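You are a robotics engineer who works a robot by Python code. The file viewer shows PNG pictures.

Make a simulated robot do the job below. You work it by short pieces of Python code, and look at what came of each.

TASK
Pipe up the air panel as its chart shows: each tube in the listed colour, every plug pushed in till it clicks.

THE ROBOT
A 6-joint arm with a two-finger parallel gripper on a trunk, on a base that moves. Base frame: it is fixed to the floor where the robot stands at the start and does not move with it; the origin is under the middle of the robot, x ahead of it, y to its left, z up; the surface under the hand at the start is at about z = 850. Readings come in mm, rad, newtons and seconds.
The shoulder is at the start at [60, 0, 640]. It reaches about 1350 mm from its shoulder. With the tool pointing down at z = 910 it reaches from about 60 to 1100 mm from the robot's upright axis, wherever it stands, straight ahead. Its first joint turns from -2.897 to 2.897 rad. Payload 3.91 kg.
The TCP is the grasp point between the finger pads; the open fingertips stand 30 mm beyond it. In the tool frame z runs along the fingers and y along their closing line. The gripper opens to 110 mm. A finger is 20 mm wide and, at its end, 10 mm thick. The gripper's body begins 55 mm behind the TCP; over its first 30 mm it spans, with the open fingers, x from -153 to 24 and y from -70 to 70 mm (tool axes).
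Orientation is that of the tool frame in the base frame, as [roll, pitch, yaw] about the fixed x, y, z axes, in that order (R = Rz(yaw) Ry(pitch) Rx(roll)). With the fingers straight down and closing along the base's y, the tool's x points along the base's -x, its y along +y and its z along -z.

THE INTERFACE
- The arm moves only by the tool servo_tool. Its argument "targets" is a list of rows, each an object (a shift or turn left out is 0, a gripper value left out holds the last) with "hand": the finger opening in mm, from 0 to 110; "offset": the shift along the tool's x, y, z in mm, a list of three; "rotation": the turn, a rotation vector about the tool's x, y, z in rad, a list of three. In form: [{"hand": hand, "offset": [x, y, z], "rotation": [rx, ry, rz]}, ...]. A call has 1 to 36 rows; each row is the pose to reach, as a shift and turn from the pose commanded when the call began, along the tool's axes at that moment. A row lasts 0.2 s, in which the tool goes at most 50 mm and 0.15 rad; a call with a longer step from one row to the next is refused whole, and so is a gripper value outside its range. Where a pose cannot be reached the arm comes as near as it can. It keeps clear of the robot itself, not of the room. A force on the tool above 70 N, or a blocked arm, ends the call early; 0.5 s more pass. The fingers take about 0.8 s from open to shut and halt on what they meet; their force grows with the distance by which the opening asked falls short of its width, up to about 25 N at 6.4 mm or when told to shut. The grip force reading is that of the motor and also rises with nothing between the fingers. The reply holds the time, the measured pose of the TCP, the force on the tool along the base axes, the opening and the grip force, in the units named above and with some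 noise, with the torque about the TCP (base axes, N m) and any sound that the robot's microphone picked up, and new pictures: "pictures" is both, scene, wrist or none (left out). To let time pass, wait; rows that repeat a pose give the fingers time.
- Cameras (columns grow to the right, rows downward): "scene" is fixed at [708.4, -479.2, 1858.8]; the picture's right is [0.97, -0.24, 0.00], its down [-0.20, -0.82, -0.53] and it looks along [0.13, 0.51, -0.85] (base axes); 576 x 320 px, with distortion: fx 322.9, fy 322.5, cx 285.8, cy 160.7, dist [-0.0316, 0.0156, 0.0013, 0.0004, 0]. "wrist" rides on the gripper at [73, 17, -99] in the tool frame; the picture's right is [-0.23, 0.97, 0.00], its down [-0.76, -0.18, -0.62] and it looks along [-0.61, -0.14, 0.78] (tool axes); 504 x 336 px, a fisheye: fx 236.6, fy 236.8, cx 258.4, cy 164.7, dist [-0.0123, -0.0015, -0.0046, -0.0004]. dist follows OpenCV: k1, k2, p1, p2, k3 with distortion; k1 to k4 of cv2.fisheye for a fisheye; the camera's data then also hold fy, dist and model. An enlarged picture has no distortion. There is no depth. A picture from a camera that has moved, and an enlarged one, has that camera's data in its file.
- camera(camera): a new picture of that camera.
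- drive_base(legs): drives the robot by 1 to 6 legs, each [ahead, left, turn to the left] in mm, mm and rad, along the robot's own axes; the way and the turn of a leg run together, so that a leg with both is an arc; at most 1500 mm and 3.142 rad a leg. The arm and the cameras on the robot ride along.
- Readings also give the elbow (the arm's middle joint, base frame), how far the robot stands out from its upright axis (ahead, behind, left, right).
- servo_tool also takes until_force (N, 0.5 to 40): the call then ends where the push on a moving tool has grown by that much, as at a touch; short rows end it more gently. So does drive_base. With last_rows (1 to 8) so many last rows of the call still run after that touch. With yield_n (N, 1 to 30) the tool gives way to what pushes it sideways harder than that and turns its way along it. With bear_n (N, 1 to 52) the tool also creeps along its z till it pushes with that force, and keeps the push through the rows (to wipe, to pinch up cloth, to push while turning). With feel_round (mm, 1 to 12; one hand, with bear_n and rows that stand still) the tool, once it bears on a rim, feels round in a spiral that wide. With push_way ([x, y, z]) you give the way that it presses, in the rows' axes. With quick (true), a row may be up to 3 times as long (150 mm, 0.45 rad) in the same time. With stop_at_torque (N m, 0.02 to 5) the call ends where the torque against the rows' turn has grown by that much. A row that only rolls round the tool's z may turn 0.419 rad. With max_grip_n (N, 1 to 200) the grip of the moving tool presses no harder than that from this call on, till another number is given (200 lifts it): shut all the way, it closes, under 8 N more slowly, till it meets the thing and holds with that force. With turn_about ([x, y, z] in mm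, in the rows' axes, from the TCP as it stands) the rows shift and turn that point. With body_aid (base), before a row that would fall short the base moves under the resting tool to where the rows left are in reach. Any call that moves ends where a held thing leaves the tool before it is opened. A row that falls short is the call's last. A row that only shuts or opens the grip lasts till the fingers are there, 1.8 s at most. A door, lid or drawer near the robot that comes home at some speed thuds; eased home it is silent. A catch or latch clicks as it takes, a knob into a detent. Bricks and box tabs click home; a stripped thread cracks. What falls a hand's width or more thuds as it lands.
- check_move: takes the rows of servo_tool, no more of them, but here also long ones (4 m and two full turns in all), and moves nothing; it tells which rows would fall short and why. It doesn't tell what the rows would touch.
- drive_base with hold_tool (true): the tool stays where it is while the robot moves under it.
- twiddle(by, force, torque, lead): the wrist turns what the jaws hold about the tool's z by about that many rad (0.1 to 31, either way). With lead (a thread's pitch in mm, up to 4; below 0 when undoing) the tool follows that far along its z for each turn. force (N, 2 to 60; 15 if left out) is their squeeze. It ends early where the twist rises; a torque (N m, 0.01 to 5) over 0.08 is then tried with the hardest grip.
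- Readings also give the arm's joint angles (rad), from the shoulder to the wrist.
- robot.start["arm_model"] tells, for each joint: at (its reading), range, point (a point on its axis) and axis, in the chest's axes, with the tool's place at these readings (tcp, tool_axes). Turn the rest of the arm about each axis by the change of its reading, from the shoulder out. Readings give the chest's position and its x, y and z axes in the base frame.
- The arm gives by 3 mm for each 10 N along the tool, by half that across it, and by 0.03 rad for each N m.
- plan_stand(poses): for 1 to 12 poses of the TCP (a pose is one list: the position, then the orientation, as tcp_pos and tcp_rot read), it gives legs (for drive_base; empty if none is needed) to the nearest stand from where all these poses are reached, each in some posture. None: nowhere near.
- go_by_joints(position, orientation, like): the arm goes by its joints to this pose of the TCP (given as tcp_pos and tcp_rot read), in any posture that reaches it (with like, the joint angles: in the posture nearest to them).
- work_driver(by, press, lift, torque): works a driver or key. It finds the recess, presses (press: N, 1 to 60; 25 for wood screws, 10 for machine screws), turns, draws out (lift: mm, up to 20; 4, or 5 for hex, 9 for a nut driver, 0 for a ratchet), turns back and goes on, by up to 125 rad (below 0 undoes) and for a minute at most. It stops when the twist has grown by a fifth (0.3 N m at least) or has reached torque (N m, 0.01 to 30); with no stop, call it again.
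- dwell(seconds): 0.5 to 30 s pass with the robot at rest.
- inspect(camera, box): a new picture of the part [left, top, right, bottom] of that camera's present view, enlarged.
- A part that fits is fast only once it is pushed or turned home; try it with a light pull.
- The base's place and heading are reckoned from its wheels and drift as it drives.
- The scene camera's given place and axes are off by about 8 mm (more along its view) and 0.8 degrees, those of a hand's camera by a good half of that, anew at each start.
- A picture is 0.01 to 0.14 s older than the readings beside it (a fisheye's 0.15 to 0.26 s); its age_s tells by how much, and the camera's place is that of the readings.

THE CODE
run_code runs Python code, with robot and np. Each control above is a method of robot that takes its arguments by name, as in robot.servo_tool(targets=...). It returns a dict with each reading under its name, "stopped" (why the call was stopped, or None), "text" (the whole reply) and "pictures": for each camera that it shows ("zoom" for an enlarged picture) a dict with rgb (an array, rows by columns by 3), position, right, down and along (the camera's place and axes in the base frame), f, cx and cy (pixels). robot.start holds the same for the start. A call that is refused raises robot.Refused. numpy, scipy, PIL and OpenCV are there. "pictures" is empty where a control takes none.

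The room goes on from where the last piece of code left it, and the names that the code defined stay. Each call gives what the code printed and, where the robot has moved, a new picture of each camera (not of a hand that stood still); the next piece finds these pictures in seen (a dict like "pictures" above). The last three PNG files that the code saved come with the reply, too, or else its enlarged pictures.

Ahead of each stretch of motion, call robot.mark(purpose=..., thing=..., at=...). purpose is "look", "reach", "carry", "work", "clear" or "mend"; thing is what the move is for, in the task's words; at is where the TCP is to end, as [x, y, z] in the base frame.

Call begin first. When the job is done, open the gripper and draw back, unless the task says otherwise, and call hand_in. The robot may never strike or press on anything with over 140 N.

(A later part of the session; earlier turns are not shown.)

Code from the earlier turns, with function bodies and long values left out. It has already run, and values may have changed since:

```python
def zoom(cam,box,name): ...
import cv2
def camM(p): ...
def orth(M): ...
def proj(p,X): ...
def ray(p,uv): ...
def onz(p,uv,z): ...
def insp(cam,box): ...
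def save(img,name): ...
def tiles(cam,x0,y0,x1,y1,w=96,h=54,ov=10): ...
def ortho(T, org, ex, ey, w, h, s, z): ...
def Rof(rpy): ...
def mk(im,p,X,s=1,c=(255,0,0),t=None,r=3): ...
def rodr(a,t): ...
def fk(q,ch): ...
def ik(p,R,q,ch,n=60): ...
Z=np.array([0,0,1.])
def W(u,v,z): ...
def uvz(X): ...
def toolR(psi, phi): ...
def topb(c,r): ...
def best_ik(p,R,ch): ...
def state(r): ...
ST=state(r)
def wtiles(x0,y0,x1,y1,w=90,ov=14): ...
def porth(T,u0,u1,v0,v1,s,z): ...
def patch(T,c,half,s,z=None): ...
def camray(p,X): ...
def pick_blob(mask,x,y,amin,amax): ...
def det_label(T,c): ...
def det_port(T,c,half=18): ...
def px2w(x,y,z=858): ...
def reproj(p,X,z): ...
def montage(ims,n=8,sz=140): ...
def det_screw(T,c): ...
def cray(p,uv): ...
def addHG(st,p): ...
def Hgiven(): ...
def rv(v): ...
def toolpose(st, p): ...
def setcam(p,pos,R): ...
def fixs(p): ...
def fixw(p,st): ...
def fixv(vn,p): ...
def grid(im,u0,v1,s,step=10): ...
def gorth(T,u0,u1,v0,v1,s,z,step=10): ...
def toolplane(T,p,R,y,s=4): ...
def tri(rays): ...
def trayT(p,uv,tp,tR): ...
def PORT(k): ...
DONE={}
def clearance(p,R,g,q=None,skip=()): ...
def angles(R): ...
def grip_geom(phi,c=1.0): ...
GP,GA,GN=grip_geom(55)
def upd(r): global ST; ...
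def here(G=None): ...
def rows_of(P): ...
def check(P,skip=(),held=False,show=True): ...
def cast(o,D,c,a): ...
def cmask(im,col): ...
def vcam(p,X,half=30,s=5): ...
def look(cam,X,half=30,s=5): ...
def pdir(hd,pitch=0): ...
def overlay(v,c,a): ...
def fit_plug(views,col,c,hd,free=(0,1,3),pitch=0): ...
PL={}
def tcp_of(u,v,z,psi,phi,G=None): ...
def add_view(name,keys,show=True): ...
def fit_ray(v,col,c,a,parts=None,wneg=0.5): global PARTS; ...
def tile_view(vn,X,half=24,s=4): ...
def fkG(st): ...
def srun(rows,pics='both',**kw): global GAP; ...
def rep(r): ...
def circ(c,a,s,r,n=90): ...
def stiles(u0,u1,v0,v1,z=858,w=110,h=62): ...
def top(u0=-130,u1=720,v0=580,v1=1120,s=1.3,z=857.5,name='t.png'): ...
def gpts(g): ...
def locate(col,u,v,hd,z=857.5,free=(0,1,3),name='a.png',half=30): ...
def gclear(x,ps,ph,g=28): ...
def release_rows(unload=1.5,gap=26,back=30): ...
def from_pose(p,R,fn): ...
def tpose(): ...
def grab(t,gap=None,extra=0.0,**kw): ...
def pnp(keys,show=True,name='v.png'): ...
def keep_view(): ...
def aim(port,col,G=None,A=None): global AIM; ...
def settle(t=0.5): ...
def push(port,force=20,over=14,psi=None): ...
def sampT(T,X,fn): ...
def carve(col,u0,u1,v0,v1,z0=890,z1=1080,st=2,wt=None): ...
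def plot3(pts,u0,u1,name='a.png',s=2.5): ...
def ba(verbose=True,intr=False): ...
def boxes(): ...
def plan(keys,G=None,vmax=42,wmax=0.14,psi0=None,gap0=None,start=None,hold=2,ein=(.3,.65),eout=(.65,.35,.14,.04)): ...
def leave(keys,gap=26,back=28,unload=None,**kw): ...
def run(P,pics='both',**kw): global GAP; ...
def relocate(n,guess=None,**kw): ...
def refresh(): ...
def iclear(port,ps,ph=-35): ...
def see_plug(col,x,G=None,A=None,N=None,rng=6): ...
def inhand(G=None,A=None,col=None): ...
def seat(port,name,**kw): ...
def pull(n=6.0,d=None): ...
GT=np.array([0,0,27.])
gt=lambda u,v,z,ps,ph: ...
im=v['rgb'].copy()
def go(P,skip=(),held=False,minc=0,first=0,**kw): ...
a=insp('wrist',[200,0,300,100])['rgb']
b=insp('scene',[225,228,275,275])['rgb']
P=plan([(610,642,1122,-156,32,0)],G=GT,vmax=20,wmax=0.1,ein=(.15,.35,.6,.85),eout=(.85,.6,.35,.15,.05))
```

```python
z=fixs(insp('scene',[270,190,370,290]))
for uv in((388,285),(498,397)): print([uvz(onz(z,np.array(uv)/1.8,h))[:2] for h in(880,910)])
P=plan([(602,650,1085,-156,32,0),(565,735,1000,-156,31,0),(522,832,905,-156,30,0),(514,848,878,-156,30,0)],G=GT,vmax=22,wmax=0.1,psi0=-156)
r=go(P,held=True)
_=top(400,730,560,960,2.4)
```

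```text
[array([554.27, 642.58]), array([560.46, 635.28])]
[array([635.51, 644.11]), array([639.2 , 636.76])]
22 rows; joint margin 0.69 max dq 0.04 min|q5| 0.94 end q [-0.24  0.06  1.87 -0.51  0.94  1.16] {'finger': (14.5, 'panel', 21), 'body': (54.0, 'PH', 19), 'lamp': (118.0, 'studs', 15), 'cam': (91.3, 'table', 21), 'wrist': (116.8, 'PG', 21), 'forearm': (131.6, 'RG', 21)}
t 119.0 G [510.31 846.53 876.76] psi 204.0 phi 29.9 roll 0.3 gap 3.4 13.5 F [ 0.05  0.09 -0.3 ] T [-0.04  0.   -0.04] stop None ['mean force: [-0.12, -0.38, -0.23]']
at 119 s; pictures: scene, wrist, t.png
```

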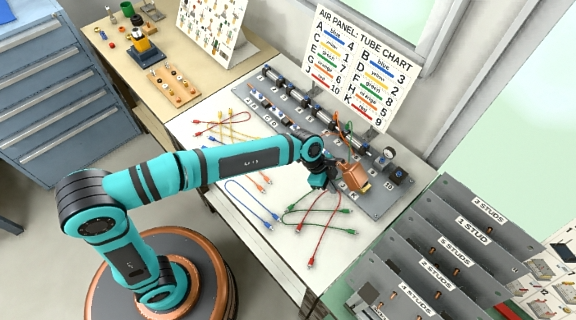

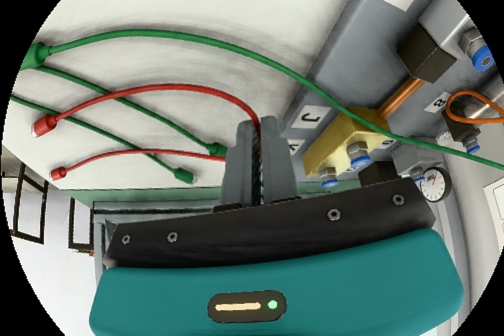

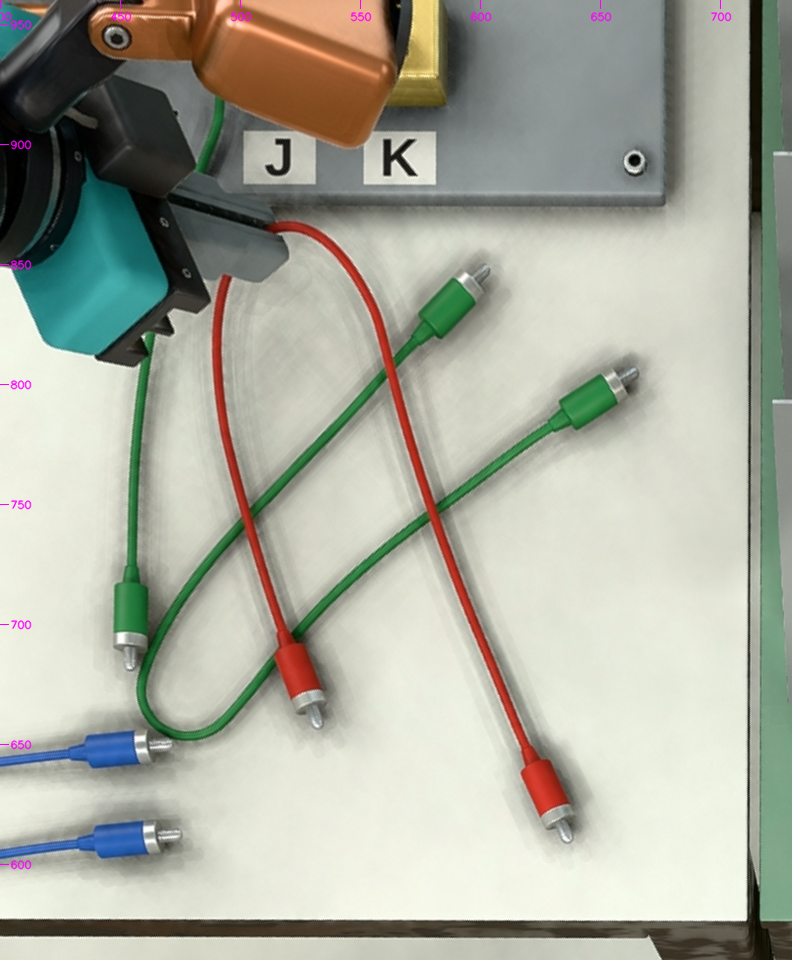

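```python
HELD={'gr1b'}
PL['redRb'][:4]=[525,676,856.5,286]; PL['redRa'][:4]=[628,628,856.5,292]
x=PL['gr1b']
def pclear(x,ps,ph,g=26):
    G=grip_geom(ph)[0]; R=toolR(ps,ph); p=W(*x[:3])-R@G; m,q=best_ik(p,R,ST['ch']); c=clearance(p,R,g,q)
    print(ps,ph,'margin %.2f'%m,q,{k:(round(float(a),1),b) for k,(a,b) in c.items() if a<25})
for ph in(55,52):
    for ps in(89,97,105,112): pclear(x,ps,ph)
for ps in(108,120,135): iclear('E',ps)
```

```text
89 55 margin -0.02 [-0.21  0.26  1.78 -0.24  2.03  2.88] {'finger': (0.6, 'table'), 'cam': (0.6, 'panel')}
97 55 margin 0.01 [-0.24  0.25  1.8  -0.33  2.    2.78] {'finger': (0.6, 'table'), 'cam': (0.6, 'panel')}
105 55 margin 0.05 [-0.28  0.23  1.82 -0.42  1.96  2.69] {'finger': (0.6, 'table'), 'cam': (0.5, 'panel'), 'wrist': (18.5, 'PG'), 'forearm': (20.5, 'RG')}
112 55 margin 0.09 [-0.31  0.22  1.84 -0.49  1.92  2.61] {'finger': (0.6, 'table'), 'cam': (3.0, 'panel'), 'wrist': (13.7, 'PG'), 'forearm': (15.3, 'RG')}
89 52 margin 0.02 [-0.2   0.25  1.78 -0.23  1.99  2.88] {'finger': (0.6, 'table'), 'cam': (4.4, 'panel')}
97 52 margin 0.05 [-0.24  0.23  1.8  -0.32  1.96  2.78] {'finger': (0.6, 'table'), 'cam': (4.4, 'panel')}
105 52 margin 0.08 [-0.27  0.22  1.82 -0.4   1.92  2.69] {'finger': (0.6, 'table'), 'cam': (5.8, 'panel')}
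112 52 margin 0.12 [-0.3   0.2   1.84 -0.47  1.88  2.61] {'finger': (0.6, 'table'), 'cam': (9.1, 'panel'), 'wrist': (22.3, 'RG')}
E 108 -35 margin 0.39 [-0.46  0.01  1.89  0.31  0.68  2.61] {}
E 120 -35 margin 0.70 [-0.41  0.04  1.86  0.48  0.78  2.28] {}
E 135 -35 margin 0.75 [-0.37  0.08  1.82  0.59  0.93  1.95] {}
at 119 s; pictures: none, as the robot has not moved
```

```python
def set_grip(ph):
    global GP,GA,GN,PH1
    GP,GA,GN=grip_geom(ph); PH1=ph
set_grip(52)
robot.mark(purpose='reach',thing='green tube, second plug',at=tcp_of(x[0],x[1],x[2],104,52))
P=leave([(490,790,950,160,40,26),(x[0],x[1]+27,x[2]+50,107,50,26),(x[0],x[1]+24,x[2]+10,104,52,26)],gap=24,back=25,unload=0,psi0=204)[1:]
r=go(P,first=2,max_grip_n=200)
t_,im=see_plug('green',x); save(im,'a.png')
```

```text
19 rows; joint margin 0.03 max dq 0.15 min|q5| 1.0 end q [-0.28  0.25  1.76 -0.39  1.96  2.7 ] {'finger': (10.6, 'table', 18), 'body': (51.9, 'table', 18), 'lamp': (142.0, 'studs', 0), 'cam': (14.3, 'panel', 16), 'wrist': (32.7, 'RG', 16), 'forearm': (31.2, 'RG', 18)}
Traceback (most recent call last):
  File "code62", line 8, in <module>
    r=go(P,first=2,max_grip_n=200)
  File "code53", line 5, in go
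    assert mg>0.04 and not bad,(mg,bad)
           ^^^^^^^^^^^^^^^^^^^
AssertionError: (np.float64(0.028422661107349922), {})
at 119 s; pictures: none, as the robot has not moved
```

```python
P=leave([(490,790,950,160,36,26),(x[0],x[1]+27,x[2]+50,108,46,26),(x[0],x[1]+24,x[2]+10,105,52,26)],gap=24,back=25,unload=0,psi0=204)[1:]
r=go(P,first=2,max_grip_n=200)
t_,im=see_plug('green',x); save(im,'a.png')
```

```text
19 rows; joint margin 0.05 max dq 0.14 min|q5| 1.01 end q [-0.28  0.25  1.76 -0.4   1.95  2.68] {'finger': (10.6, 'table', 18), 'body': (51.9, 'table', 18), 'lamp': (141.2, 'studs', 0), 'cam': (14.3, 'panel', 16), 'wrist': (30.2, 'RG', 16), 'forearm': (29.8, 'RG', 18)}
t 122.9 G [453.99 733.17 915.55] psi 110.6 phi 44.8 roll 0.3 gap 25.3 0.2 F [-0.55 -0.39 -0.4 ] T [0.03 0.02 0.03] stop None ["out of reach, approached as far as the arm can: row 15 (row 15: the arm would meet the robot's body; short by 4.0 mm and 0.035 rad)"]
plug seen at [454.06 702.17 858.33] from grip: down 53.1 y -11.1 ahead 36.0
at 123 s; pictures: scene, wrist, a.png
```

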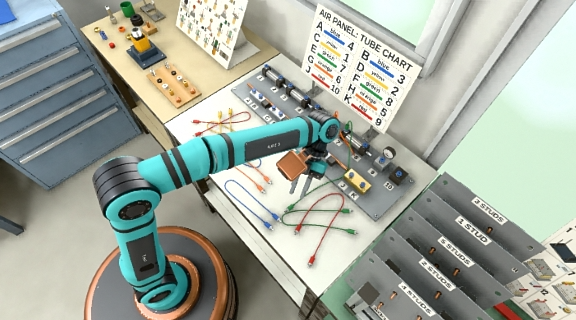

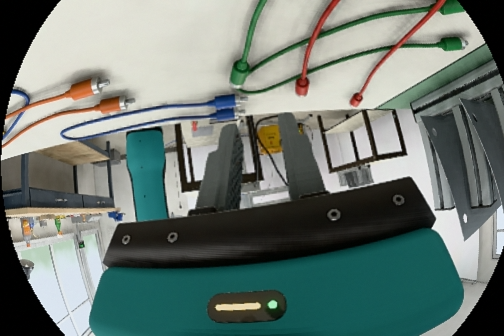

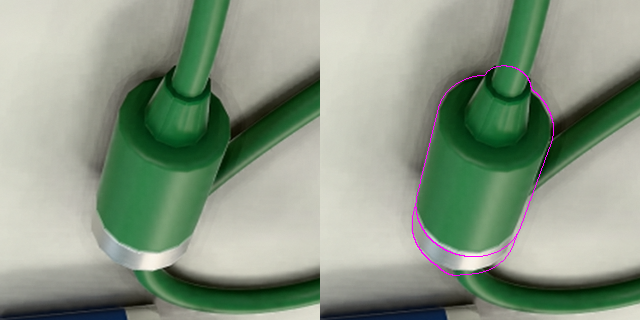

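```python
def cm(P):
    t=robot.check_move(targets=rows_of(P))['text']; return t
def try_grasp(x,ps,ph,back=0):
    G=grip_geom(ph)[0]; R=toolR(ps,ph); p=W(*x[:3])-R@G
    Pm=[(p+Z*30+(ST['p']-p)*0.3,toolR(ps,ph-14),26),(p,R,26)]
    return cm(Pm)[:110]
for ph in(52,48,45):
    for ps in(105,112,120,128): print(ph,ps,try_grasp(x,ps,ph))
```

```text
52 105 would fall short: row 2 (row 2: the arm would meet the robot's body; short by 29.0 mm and 0.14 rad; no clear p
52 112 every row is in reach
52 120 every row is in reach
52 128 every row is in reach
48 105 would fall short: row 2 (row 2: the arm would meet the robot's body; short by 6.0 mm and 0.035 rad; no clear p
48 112 every row is in reach
48 120 every row is in reach
48 128 every row is in reach
45 105 every row is in reach
45 112 every row is in reach
45 120 every row is in reach
45 128 every row is in reach
at 123 s; pictures: scene, wrist
```

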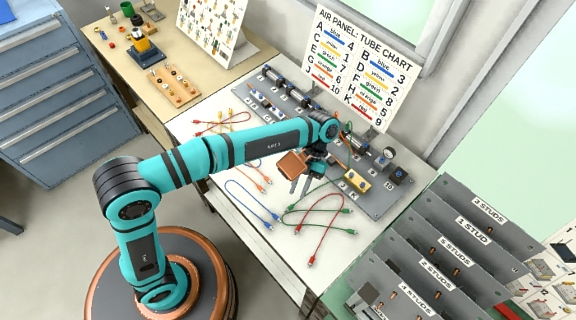

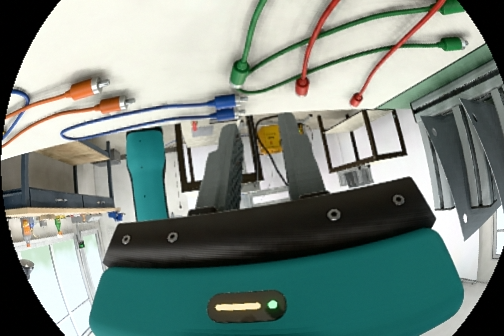

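```python
def go(P,skip=(),held=False,minc=0,first=0,**kw):
    mg,w=check(P[first:],skip,held)
    bad={k:v for k,v in w.items() if v[0]<minc and k!='finger'}
    t=cm(P)
    assert mg>0.02 and not bad and t.startswith('every row'),(mg,bad,t)
    return run(P,**kw)
set_grip(49)
P=plan([(x[0],x[1]+24,x[2]+9,112,49,28)],vmax=25)
r=go(P)
t_,im=see_plug('green',x); save(im,'a.png')
```

```text
8 rows; joint margin 0.1 max dq 0.02 min|q5| 1.88 end q [-0.3   0.22  1.79 -0.44  1.88  2.6 ] {'finger': (9.6, 'table', 7), 'body': (54.8, 'table', 7), 'lamp': (167.5, 'blu2a', 7), 'cam': (20.7, 'valves', 7), 'wrist': (34.4, 'RG', 5), 'forearm': (34.1, 'RG', 7)}
t 124.7 G [454.3  727.17 863.68] psi 112.2 phi 49.2 roll -0.1 gap 28.4 0.1 F [0.5 0.3 0.7] T [0.   0.01 0.02] stop None ['mean force: [0.02, -0.05, 0.16]']
plug seen at [453.77 702.87 857.78] from grip: down 6.0 y -9.7 ahead 22.3
at 125 s; pictures: scene, wrist, a.png
```

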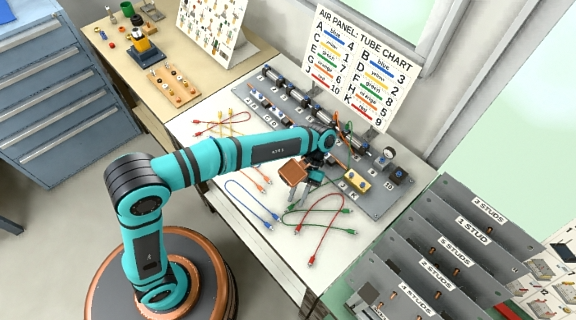

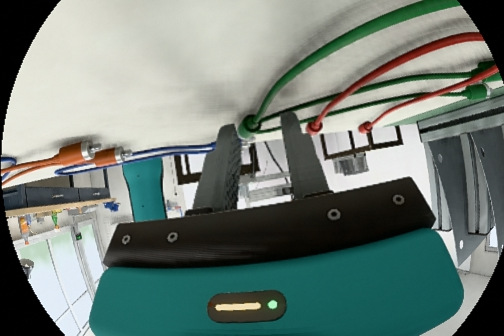

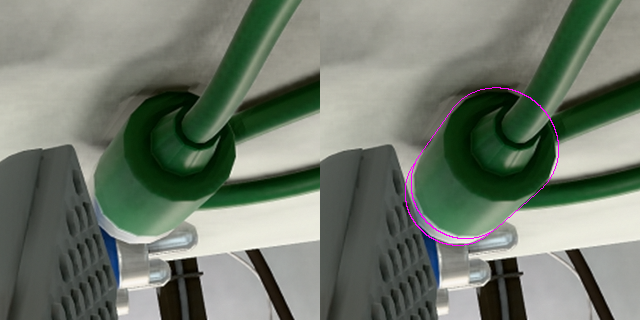

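```python
dn=GN*(t_@GN+0.2); f=t_-GN*(t_@GN)+GA*2
r=srun([(dn*.8+f*.1,28),(dn+f*.4,28),(dn+f*.8,28),(dn+f,28),(dn+f,0)])
CUR='green'; C,A2,im=inhand(); save(np.hstack([im,look('wrist',tpose()[0]+tpose()[1]@GP,32,5)['rgb']]),'a.png')
```

```text
t 126.3 G [455.02 701.61 857.39] psi 112.1 phi 49.2 roll -0.0 gap 12.8 24.7 F [-0.12  0.41 -0.7 ] T [ 0.01 -0.    0.02] stop None []
in hand: dn -0.80 dy 0.20 r 6.7 pitch 1.5
at 126 s; pictures: scene, wrist, a.png
```

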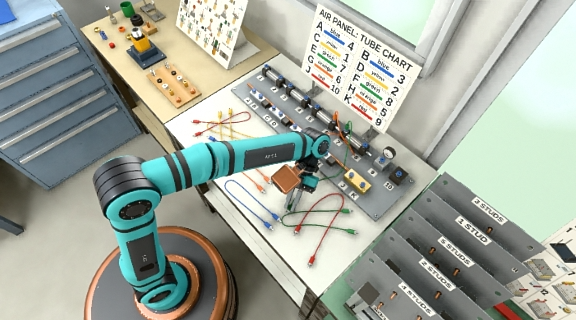

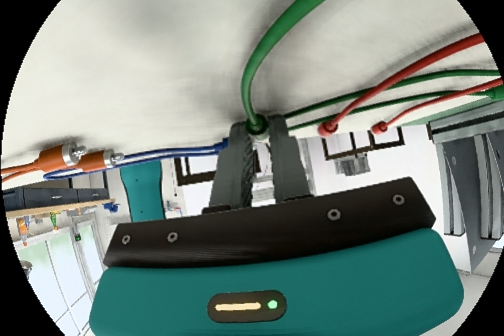

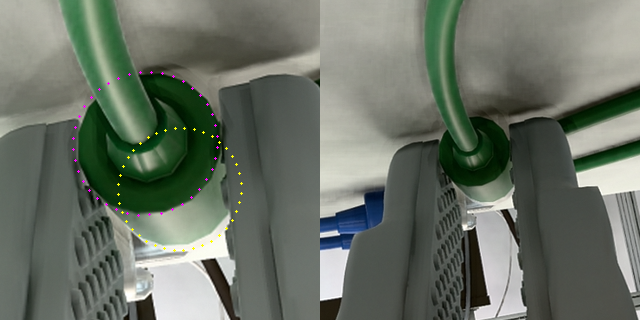

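```python
g,psi,phi=here(); pe=uvz(PORT('E'))
robot.mark(purpose='carry',thing='green tube plug to port E',at=tcp_of(pe[0],pe[1],pe[2]+13,120,-41))
P=plan([(g[0]-3,g[1]+2,g[2]+45,psi+1,38,0),(385,810,1050,120,-5,0),(270,935,1070,122,-35,0),(pe[0]+1,pe[1]+2,990,120,-41,0),(pe[0],pe[1],pe[2]+21.5+14,120,-41,0)],vmax=40)
r=go(P,held=True)
aim('E','green'); keep_view()
_=top(130,730,560,1130,1.6)
```

```text
21 rows; joint margin 0.17 max dq 0.14 min|q5| 0.73 end q [-0.39  0.01  1.88  0.6   0.73  2.18] {'finger': (11.2, 'table', 0), 'body': (52.6, 'or1a', 0), 'lamp': (51.7, 'or1a', 18), 'cam': (32.5, 'panel', 0), 'wrist': (51.1, 'RG', 0), 'forearm': (56.7, 'RG', 0)}
t 130.8 G [236.47 926.92 937.22] psi 119.8 phi -41.1 roll -0.2 gap 12.7 24.8 F [ 0.33  0.62 -0.6 ] T [-0.    0.01  0.  ] stop None ['mean force: [0.4, 0.13, -0.37]']
in hand: dn -1.20 dy 0.20 r 7.0 pitch 1.0
pnp [('L1', 1.0), ('L2', 0.2), ('L3', 0.1), ('L4', 0.2), ('L5', 0.4), ('L6', 0.2), ('L7', 0.9), ('LA', 0.1), ('LB', 0.0), ('LC', 0.0), ('LD', 0.2), ('PA', 0.3), ('PB', 0.3), ('PC', 0.4), ('PD', 0.3), ('PF', 0.1)] [ 1.37  1.11 -0.03] [-0.66  0.03 -0.57]
port - pin [ -0.15   0.54 -14.94] axis [-0. -0. -1.]
at 131 s; pictures: scene, wrist, a.png, t.png
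```

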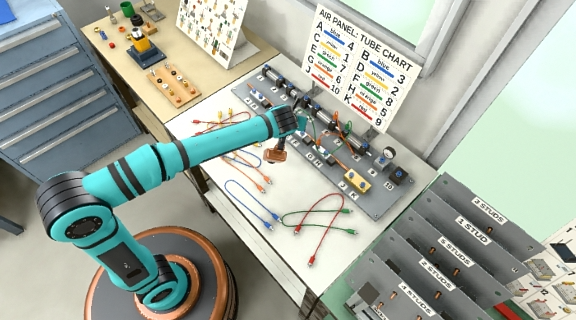

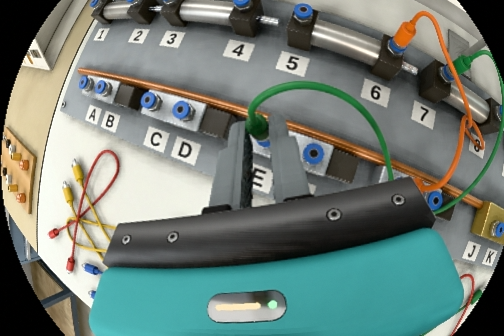

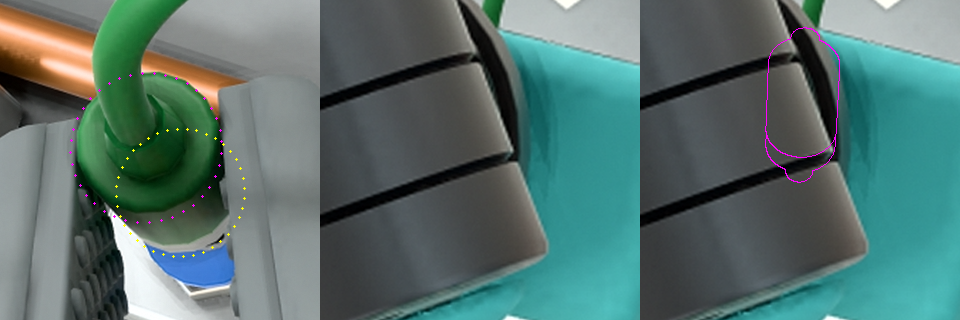

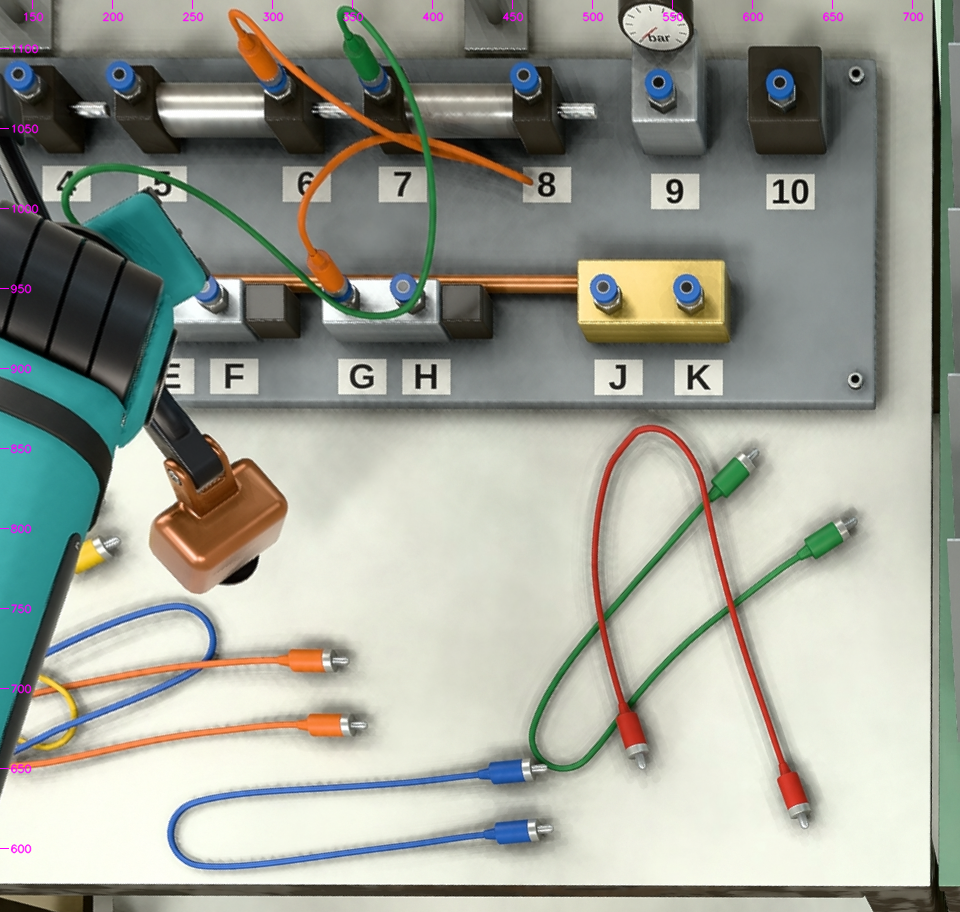

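```python
def seat(port,name,**kw):
    r=push(port,**kw)
    if 'snap' not in r['text']: return False
    def fz(r):
        m=[l for l in r['text'].split('\n') if l.startswith('mean force')]
        return min(eval(m[0].split(':')[1])[2],ST['F'][2]+1) if m else ST['F'][2]
    z0=here()[0][2]; r,_=pull()
    if fz(r)>-3: r,_=pull(d=(fz(r)+5.5)/2.8)
    print('pull %.1f N, rose %.1f mm'%(fz(r),here()[0][2]-z0))
    if fz(r)<-2.5: DONE[port]=name; HELD.discard(name); return True
    return False
print(seat('E','gr1b'))
ba()
HELD=set()
for n in('redRa','redRb','gr2a','gr2b'): relocate(n,name=None,half=24)
save(gorth(stiles(470,660,600,720,w=70,h=40),470,660,600,720,5,856.5,50),'a.png')
```

```text
t 133.7 G [238.93 927.6  917.01] psi 119.9 phi -41.6 roll -0.3 gap 12.7 24.8 F [ 0.6  -2.92  2.5 ] T [-0.01 -0.02  0.  ] stop stopped in row 11: the force on the tool changed by as much as was asked; the commanded pose now lies on the row's line, as far along as the tool got ['heard: snap', "stopped in row 11: the force on the tool changed by as much as was asked; the commanded pose now lies on the row's line, as far along as the tool got"]
pin depth by model 5.3 SNAP
t 134.3 G [238.75 927.67 918.18] psi 119.9 phi -40.6 roll -0.2 gap 12.7 24.9 F [ 0.38 -4.39 -5.2 ] T [-0.22 -0.07  0.01] stop None ['mean force: [-3.41, -2.43, -4.33]']
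pull -4.3 N, rose 1.2 mm
True
[] fingers [0.69 0.46 0.38 0.43]
cost 17.0 he [  77.13   14.97 -103.97] [0.06 0.7  0.18] views {'w0': [-0.0, -0.8, -0.2], 'w1': [-0.4, -0.0, -0.0], 'w2': [1.6, -1.0, -0.4], 'w3': [0.0, -0.1, 0.2], 'w4': [0.3, 0.3, 0.4], 'w5': [-0.5, 0.9, -0.2], 'w6': [-1.1, -0.1, 0.0], 'w7': [1.5, -0.4, 0.0]}
{'PA': [-0.9, 928.1, 900.9], 'PG': [357.9, 927.7, 900.9], 'PK': [567.3, 927.5, 900.8], 'P1': [-65.4, 1048.0, 910.9], 'P6': [323.2, 1047.2, 910.9], 'P8': [472.9, 1047.0, 910.9], 'P9': [552.6, 1043.0, 910.9], 'P10': [624.4, 1042.9, 910.8], 'Gor2b': [300.1, 787.5, 856.5]}
red [626.29 633.7  856.5  290.18   0.  ] -150
red [525.32 670.79 856.5  288.09   0.  ] -149
green [588.   833.87 856.57  45.44   0.  ] -150
green [646.77 794.19 856.57  33.02   0.  ] -152
at 134 s; pictures: scene, wrist, a.png
```

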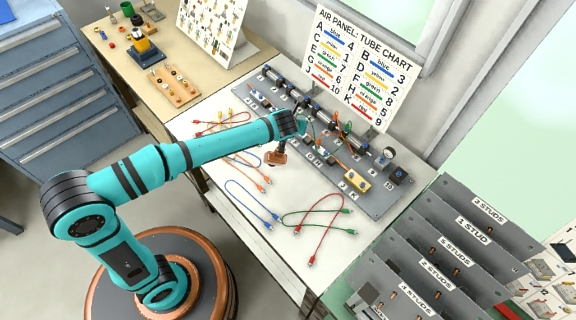

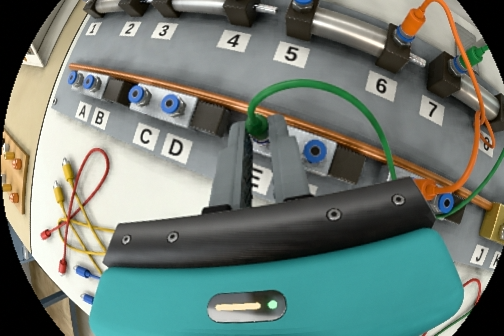

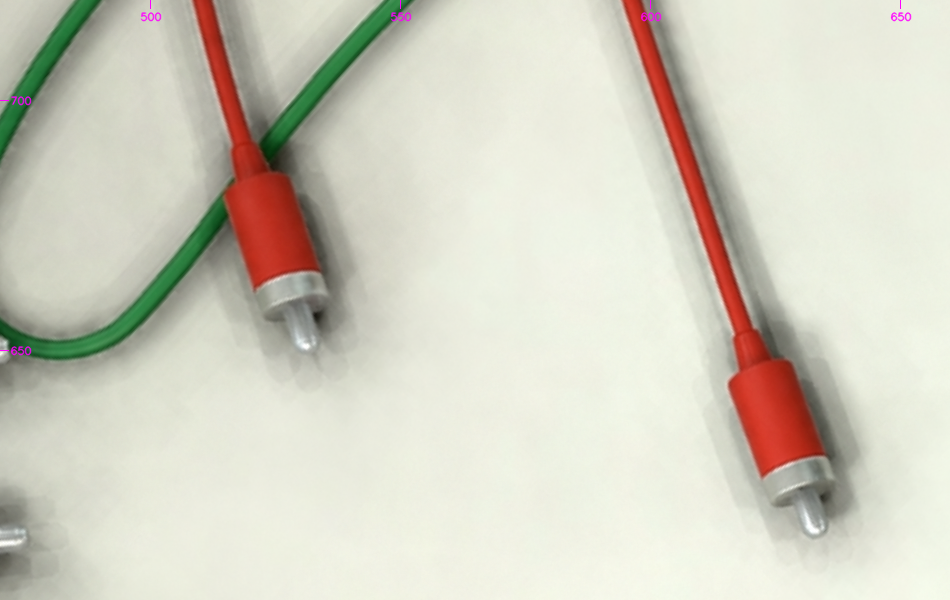

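```python
x=PL['redRb']; HELD={'redRb'}; CUR='red'
for ph,ps in((55,112),(53,112),(55,116)): pclear(x,ps,ph); print(try_grasp(x,ps,ph))
for ps in(100,112,125): iclear('K',ps,-37)
```

```text
112 55 margin 0.15 [-0.19  0.19  1.87 -0.57  1.86  2.53] {'finger': (0.5, 'table'), 'cam': (8.4, 'table')}
every row is in reach
112 53 margin 0.17 [-0.19  0.18  1.87 -0.55  1.84  2.52] {'finger': (0.5, 'table'), 'cam': (14.3, 'table')}
every row is in reach
116 55 margin 0.18 [-0.21  0.18  1.89 -0.61  1.83  2.49] {'finger': (0.5, 'table'), 'cam': (8.4, 'table')}
every row is in reach
K 100 -37 margin 0.82 [0.03 0.14 1.74 0.56 0.81 2.15] {}
K 112 -37 margin 0.87 [0.06 0.18 1.7  0.64 0.95 1.91] {}
K 125 -37 margin 0.90 [0.09 0.22 1.64 0.67 1.11 1.7 ] {'lamp': (-5.4, 'studs')}
at 134 s; pictures: scene, wrist
```

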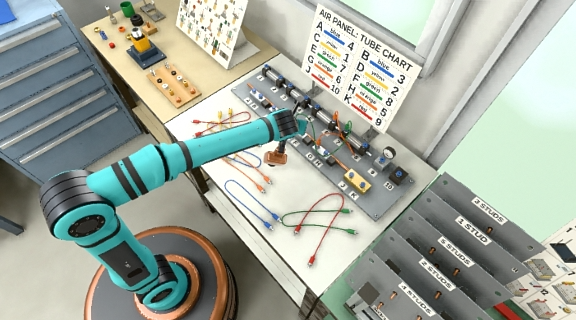

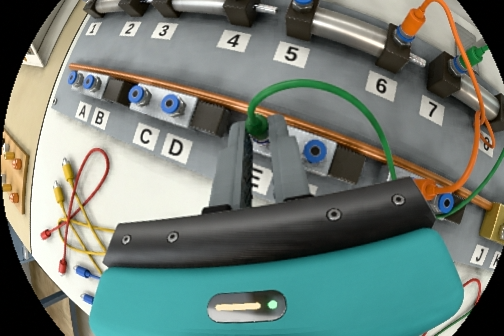

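```python
set_grip(55)
robot.mark(purpose='reach',thing='red tube, first plug',at=tcp_of(x[0],x[1],x[2],112,55))
P=leave([(370,770,975,117,0,24),(x[0]-3,x[1]+2,x[2]+50,112,48,23),(x[0]+1.8,x[1]+.7,x[2]+11,112,55,23)],vmax=44)
r=go(P,first=3)
t_,im=see_plug('red',x); save(im,'a.png')
```

```text
18 rows; joint margin 0.13 max dq 0.15 min|q5| 0.78 end q [-0.19  0.19  1.86 -0.57  1.88  2.51] {'finger': (11.5, 'table', 15), 'body': (48.8, 'table', 17), 'lamp': (60.2, 'or1a', 0), 'cam': (19.4, 'table', 15), 'wrist': (70.1, 'valves', 17), 'forearm': (75.1, 'valves', 17)}
t 138.8 G [527.12 672.69 868.17] psi 111.8 phi 54.4 roll 0.1 gap 24.1 0.2 F [0.27 0.08 0.5 ] T [-0.01  0.02 -0.01] stop None ['mean force: [-0.38, -0.33, 0.17]']
plug seen at [525.56 670.65 857.34] from grip: down 10.8 y -2.2 ahead 1.4
at 139 s; pictures: scene, wrist, a.png
```

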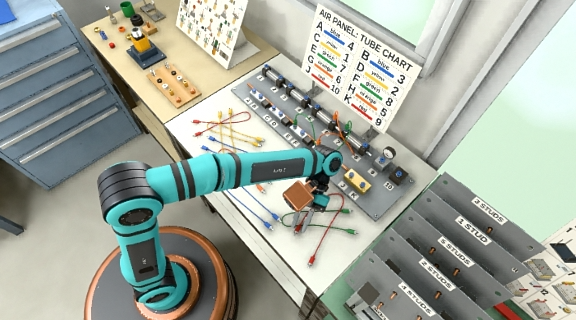

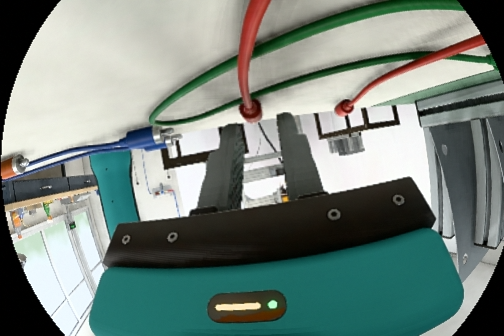

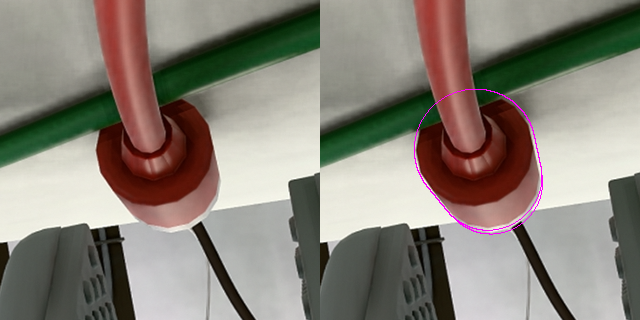

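```python
r=grab(t_+np.array([0,1.5,0])+GA*1.2,gap=21.0,extra=0.2,pics='wrist')
C,A2,im=inhand(); save(im,'b.png')
def carry(port,psi,via,vmax=40,hover=14,label=None,**kw):
    p=uvz(PORT(port)); ph=PH1-90
    robot.mark(purpose='carry',thing=label or '%s tube plug to port %s'%(CUR,port),at=tcp_of(p[0],p[1],p[2]+13,psi,ph))
    P=plan([tuple(k)+(0,) for k in via]+[(p[0],p[1],p[2]+21.5+hover,psi,ph,0)],vmax=vmax,**kw)
    r=go(P,held=True); aim(port,CUR); keep_view(); return r
if 12<r['finger_gap']<13.5:
    g,psi,phi=here()
    r=carry('K',105,[(g[0],g[1]+6,g[2]+45,psi,42),(550,820,985,108,-10),(566,915,975,105,-34)])
    _=top(400,730,560,1130,1.6)
```

```text
t 140.1 G [526.2  669.16 856.9 ] psi 111.8 phi 54.6 roll 0.1 gap 12.8 25.1 F [-0.29  0.95 -0.7 ] T [ 0.01  0.03 -0.03] stop None []
in hand: dn -0.20 dy 0.05 r 6.7 pitch 0.0
19 rows; joint margin 0.16 max dq 0.12 min|q5| 0.93 end q [0.04 0.15 1.68 0.53 0.93 2.11] {'finger': (10.6, 'table', 0), 'body': (51.3, 'table', 0), 'lamp': (52.9, 'studs', 15), 'cam': (26.4, 'table', 0), 'wrist': (78.6, 'table', 0), 'forearm': (85.6, 'PJ', 0)}
t 144.0 G [567.63 928.18 936.46] psi 105.4 phi -35.0 roll 0.2 gap 12.8 25.0 F [ 0.92 -0.6   0.2 ] T [ 0.01  0.   -0.01] stop None ['mean force: [-0.29, 0.07, 0.15]']
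in hand: dn -0.10 dy 0.20 r 6.7 pitch -1.0
pnp [('L6', 0.4), ('L7', 1.3), ('L9', 0.2), ('LE', 0.0), ('LF', 0.6), ('LG', 0.2), ('LH', 0.9), ('P5', 0.3), ('PF', 0.5), ('PH', 0.1), ('PJ', 0.1)] [-0.97  0.53  0.3 ] [ 0.32  0.18 -0.6 ]
port - pin [  0.39  -1.14 -14.43] axis [ 0.  0. -1.]
at 144 s; pictures: scene, wrist, b.png, a.png, t.png
```

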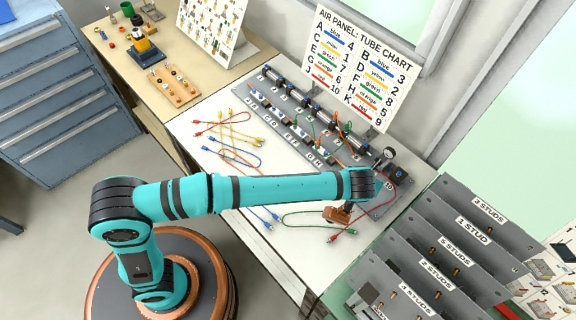

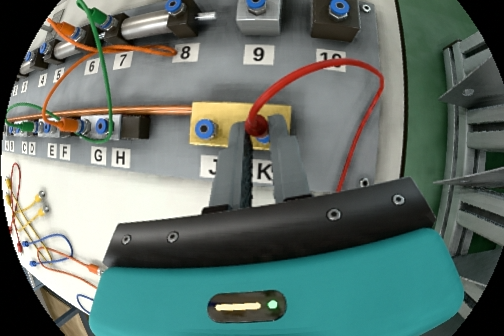

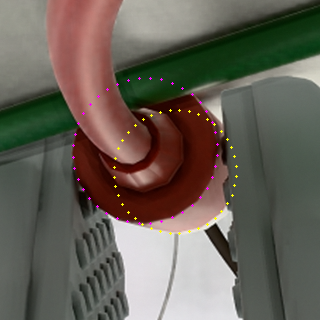

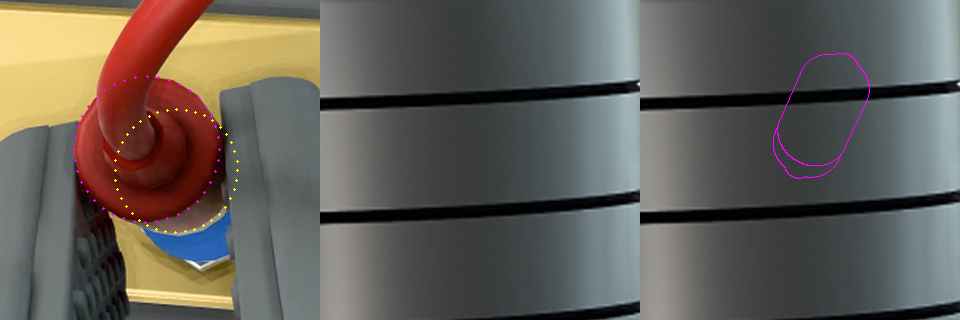

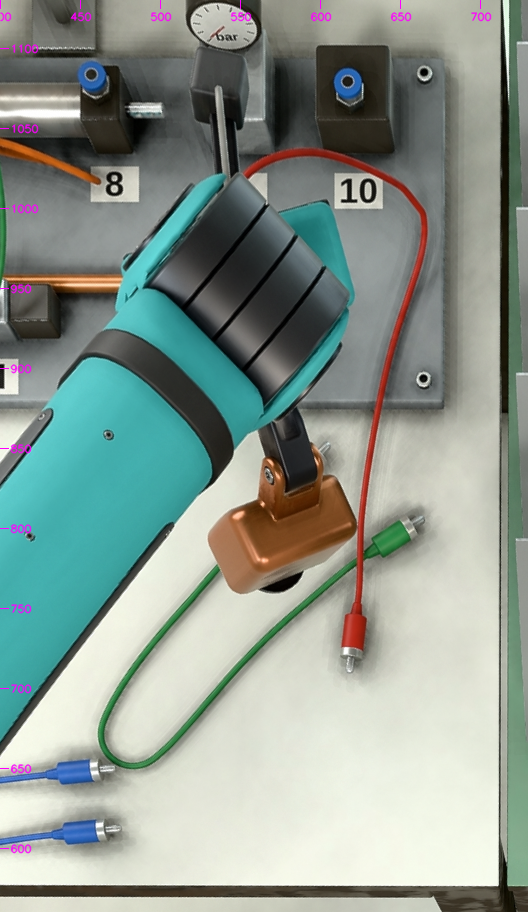

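```python
ok=seat('K','redRb'); print(ok)
x=relocate('redRa',(620,732,265)); HELD={'redRa'}
for ph,ps in((52,100),(52,106),(51,110)): pclear(x,ps,ph); print(try_grasp(x,ps,ph))
for ps in(88,95,105,115): iclear('9',ps,-38)
```

```text
t 147.1 G [568.91 926.21 915.81] psi 105.4 phi -35.5 roll 0.1 gap 12.8 25.6 F [-0.32 -0.17  1.2 ] T [ 0.09 -0.    0.04] stop stopped in row 11: the force on the tool changed by as much as was asked; the commanded pose now lies on the row's line, as far along as the tool got ['heard: snap', "stopped in row 11: the force on the tool changed by as much as was asked; the commanded pose now lies on the row's line, as far along as the tool got"]
pin depth by model 6.2 SNAP
t 147.8 G [568.56 927.26 917.05] psi 105.4 phi -34.5 roll -0.3 gap 12.8 25.0 F [-0.3  -5.05 -3.8 ] T [-0.17 -0.    0.03] stop None ['mean force: [-3.55, -2.25, -3.07]']
pull -3.1 N, rose 1.2 mm
True
red [619.45 733.34 856.5  260.93   0.  ] -150
100 52 margin 0.08 [-0.05  0.36  1.62 -0.5   1.92  2.55] {'finger': (0.5, 'table'), 'cam': (4.3, 'panel'), 'wrist': (21.2, 'RK'), 'forearm': (7.1, 'RK')}
every row is in reach
106 52 margin 0.13 [-0.07  0.34  1.65 -0.56  1.88  2.48] {'finger': (0.5, 'table'), 'cam': (4.3, 'panel'), 'wrist': (20.5, 'RK'), 'forearm': (5.8, 'RK')}
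every row is in reach
110 51 margin 0.17 [-0.08  0.32  1.67 -0.59  1.83  2.44] {'finger': (0.5, 'table'), 'cam': (6.7, 'jk'), 'wrist': (25.0, 'RK'), 'forearm': (10.8, 'RK')}
every row is in reach
9 88 -38 margin 0.41 [-0.09  0.27  1.56  0.34  0.71  2.59] {}
9 95 -38 margin 0.60 [-0.07  0.28  1.54  0.44  0.76  2.4 ] {}
9 105 -38 margin 0.83 [-0.04  0.31  1.51  0.55  0.87  2.17] {}
9 115 -38 margin 1.02 [-0.02  0.34  1.46  0.62  0.98  1.98] {}
at 148 s; pictures: scene, wrist, a.png
```

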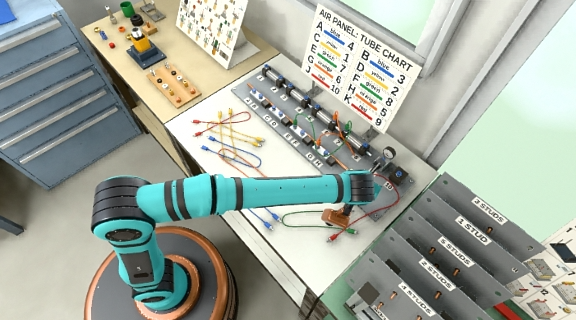

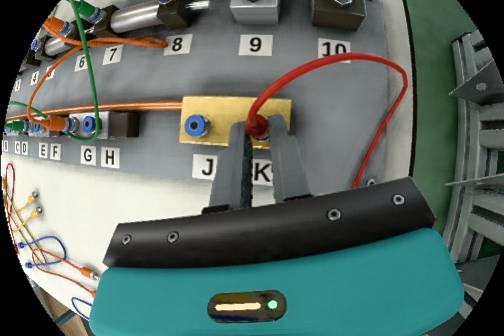

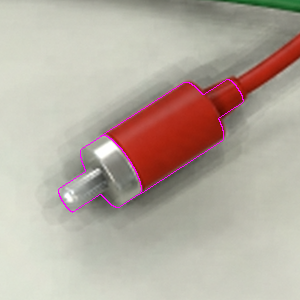

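```python
set_grip(52)
robot.mark(purpose='reach',thing='red tube, second plug',at=tcp_of(x[0],x[1],x[2],103,52))
P=leave([(605,800,965,104,-2,28),(x[0],x[1],x[2]+55,104,42,30),(x[0],x[1],x[2]+11,103,52,30)],vmax=44)
r=go(P,first=3)
t_,im=see_plug('red',x); save(im,'a.png')
```

```text
17 rows; joint margin 0.09 max dq 0.14 min|q5| 0.97 end q [-0.06  0.34  1.62 -0.54  1.92  2.5 ] {'finger': (11.5, 'table', 14), 'body': (39.5, 'gr2b', 14), 'lamp': (32.3, 'studs', 3), 'cam': (7.1, 'jk', 16), 'wrist': (29.0, 'RK', 16), 'forearm': (16.4, 'RK', 16)}
t 152.1 G [619.03 733.87 866.92] psi 103.0 phi 51.2 roll 0.2 gap 30.0 0.0 F [-0.19 -0.35  0.1 ] T [ 0.02  0.02 -0.06] stop None ['mean force: [0.08, -0.09, -0.33]']
plug seen at [620.53 732.91 858.65] from grip: down 8.3 y 1.2 ahead 1.4
at 152 s; pictures: scene, wrist, a.png
```

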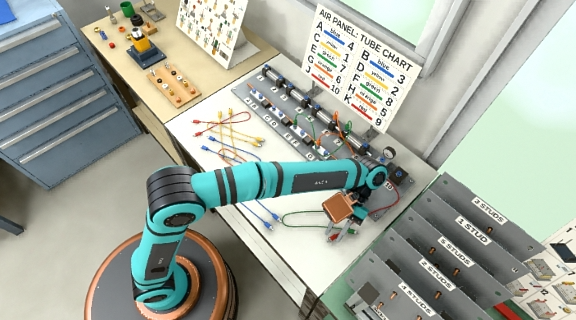

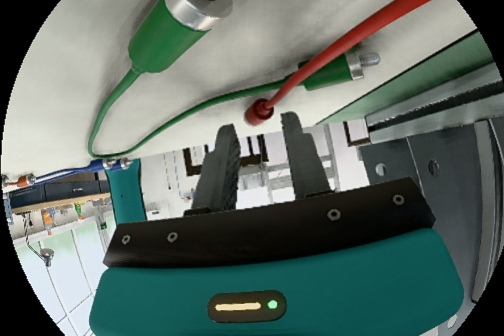

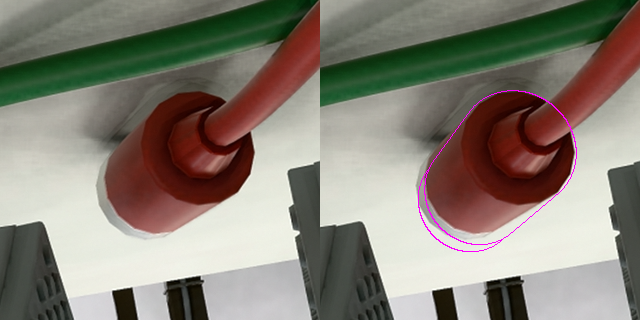

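```python
r=grab(t_+GA*1.5,extra=1.3,pics='wrist')
C,A2,im=inhand(); save(np.hstack([im,look('wrist',tpose()[0]+tpose()[1]@GP,16,10)['rgb']]),'b.png')
```

```text
t 153.4 G [620.2  730.8  856.33] psi 103.0 phi 51.2 roll 0.1 gap 12.9 24.6 F [-0.34  0.63  0.  ] T [ 0.01 -0.03  0.04] stop None []
in hand: dn 0.00 dy -0.40 r 6.9 pitch -4.0
at 153 s; pictures: scene, wrist, b.png
```

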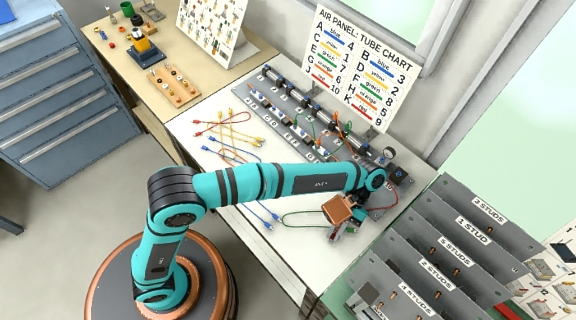

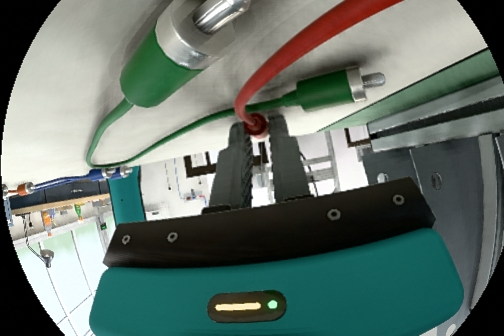

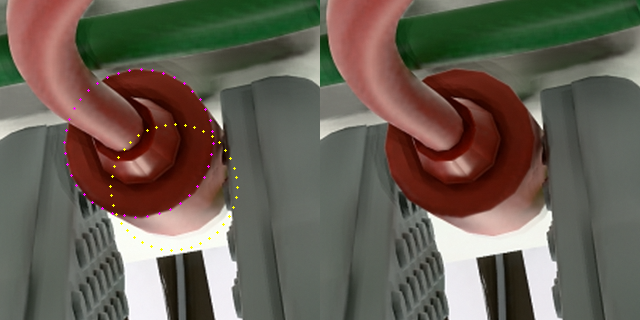

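```python
g,psi,phi=here()
r=carry('9',100,[(g[0]+2,g[1]+3,g[2]+50,psi,38),(625,860,1010,102,-12),(580,1000,1010,100,-35),(554,1041,985,100,-38)],hover=16)
_=top(400,730,560,1130,1.4)
```

```text
20 rows; joint margin 0.13 max dq 0.11 min|q5| 0.85 end q [-0.06  0.28  1.49  0.48  0.85  2.31] {'finger': (10.9, 'table', 0), 'body': (38.5, 'studs', 4), 'lamp': (30.0, 'studs', 10), 'cam': (10.3, 'jk', 0), 'wrist': (35.7, 'RK', 0), 'forearm': (27.9, 'RK', 0)}
t 157.5 G [ 552.99 1045.22  948.15] psi 99.9 phi -37.7 roll 0.1 gap 12.8 25.2 F [-0.63 -0.34 -0.3 ] T [-0.03  0.04 -0.03] stop None ['mean force: [-0.71, -0.07, -0.41]']
in hand: dn 0.10 dy -0.25 r 6.9 pitch -0.5
pnp [('L10', 0.0), ('P10', 0.1), ('P8', 0.3)] [-1.11 -0.3   0.31] [0.24 0.13 0.06]
port - pin [  0.97  -1.93 -16.1 ] axis [ 0. -0. -1.]
at 158 s; pictures: scene, wrist, a.png, t.png
```

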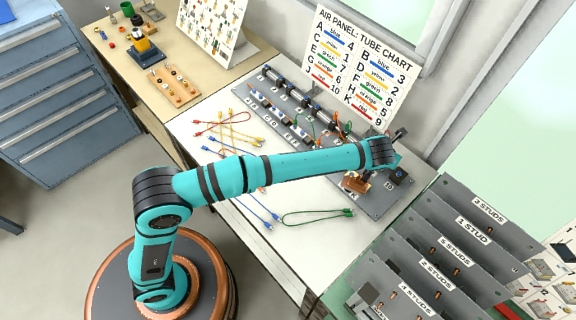

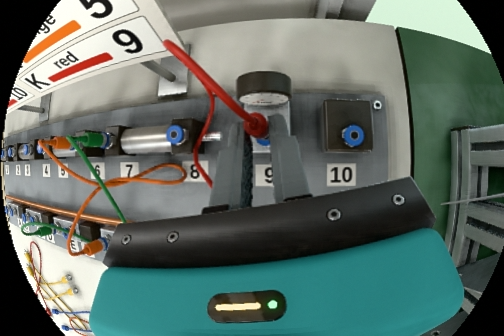

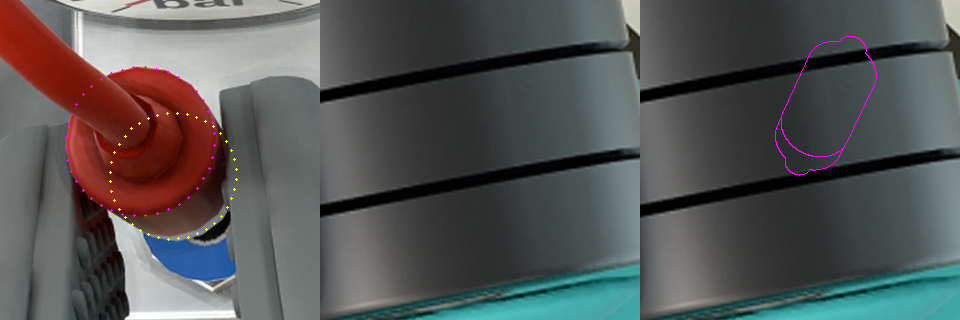

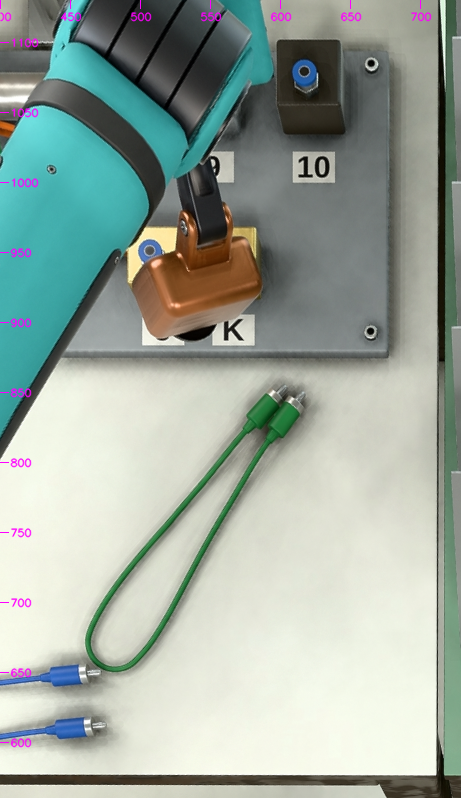

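```python
ok=seat('9','redRa'); print(ok)
HELD=set()
a=gorth(stiles(540,650,780,880,w=60,h=40),540,650,780,880,6,856.5,10); save(a,'a.png')
```

```text
t 160.1 G [ 553.4  1042.91  921.59] psi 99.8 phi -38.3 roll 0.2 gap 12.8 25.0 F [ 1.11  3.37 11.8 ] T [ 0.24  0.04 -0.05] stop None ['heard: snap']
pin depth by model 10.5 SNAP
t 160.8 G [ 553.23 1043.56  921.25] psi 100.0 phi -37.6 roll 0.1 gap 12.8 24.2 F [-0.31  0.28 -2.9 ] T [0.01 0.05 0.02] stop None ['mean force: [0.76, 1.54, -0.19]']
t 161.7 G [ 553.23 1044.01  923.15] psi 99.9 phi -37.3 roll -0.0 gap 12.8 25.6 F [ -0.07   0.72 -10.  ] T [-0.19  0.01  0.05] stop None ['mean force: [-0.72, 1.33, -8.81]']
pull -9.0 N, rose 1.6 mm
True
at 162 s; pictures: scene, wrist, a.png
```

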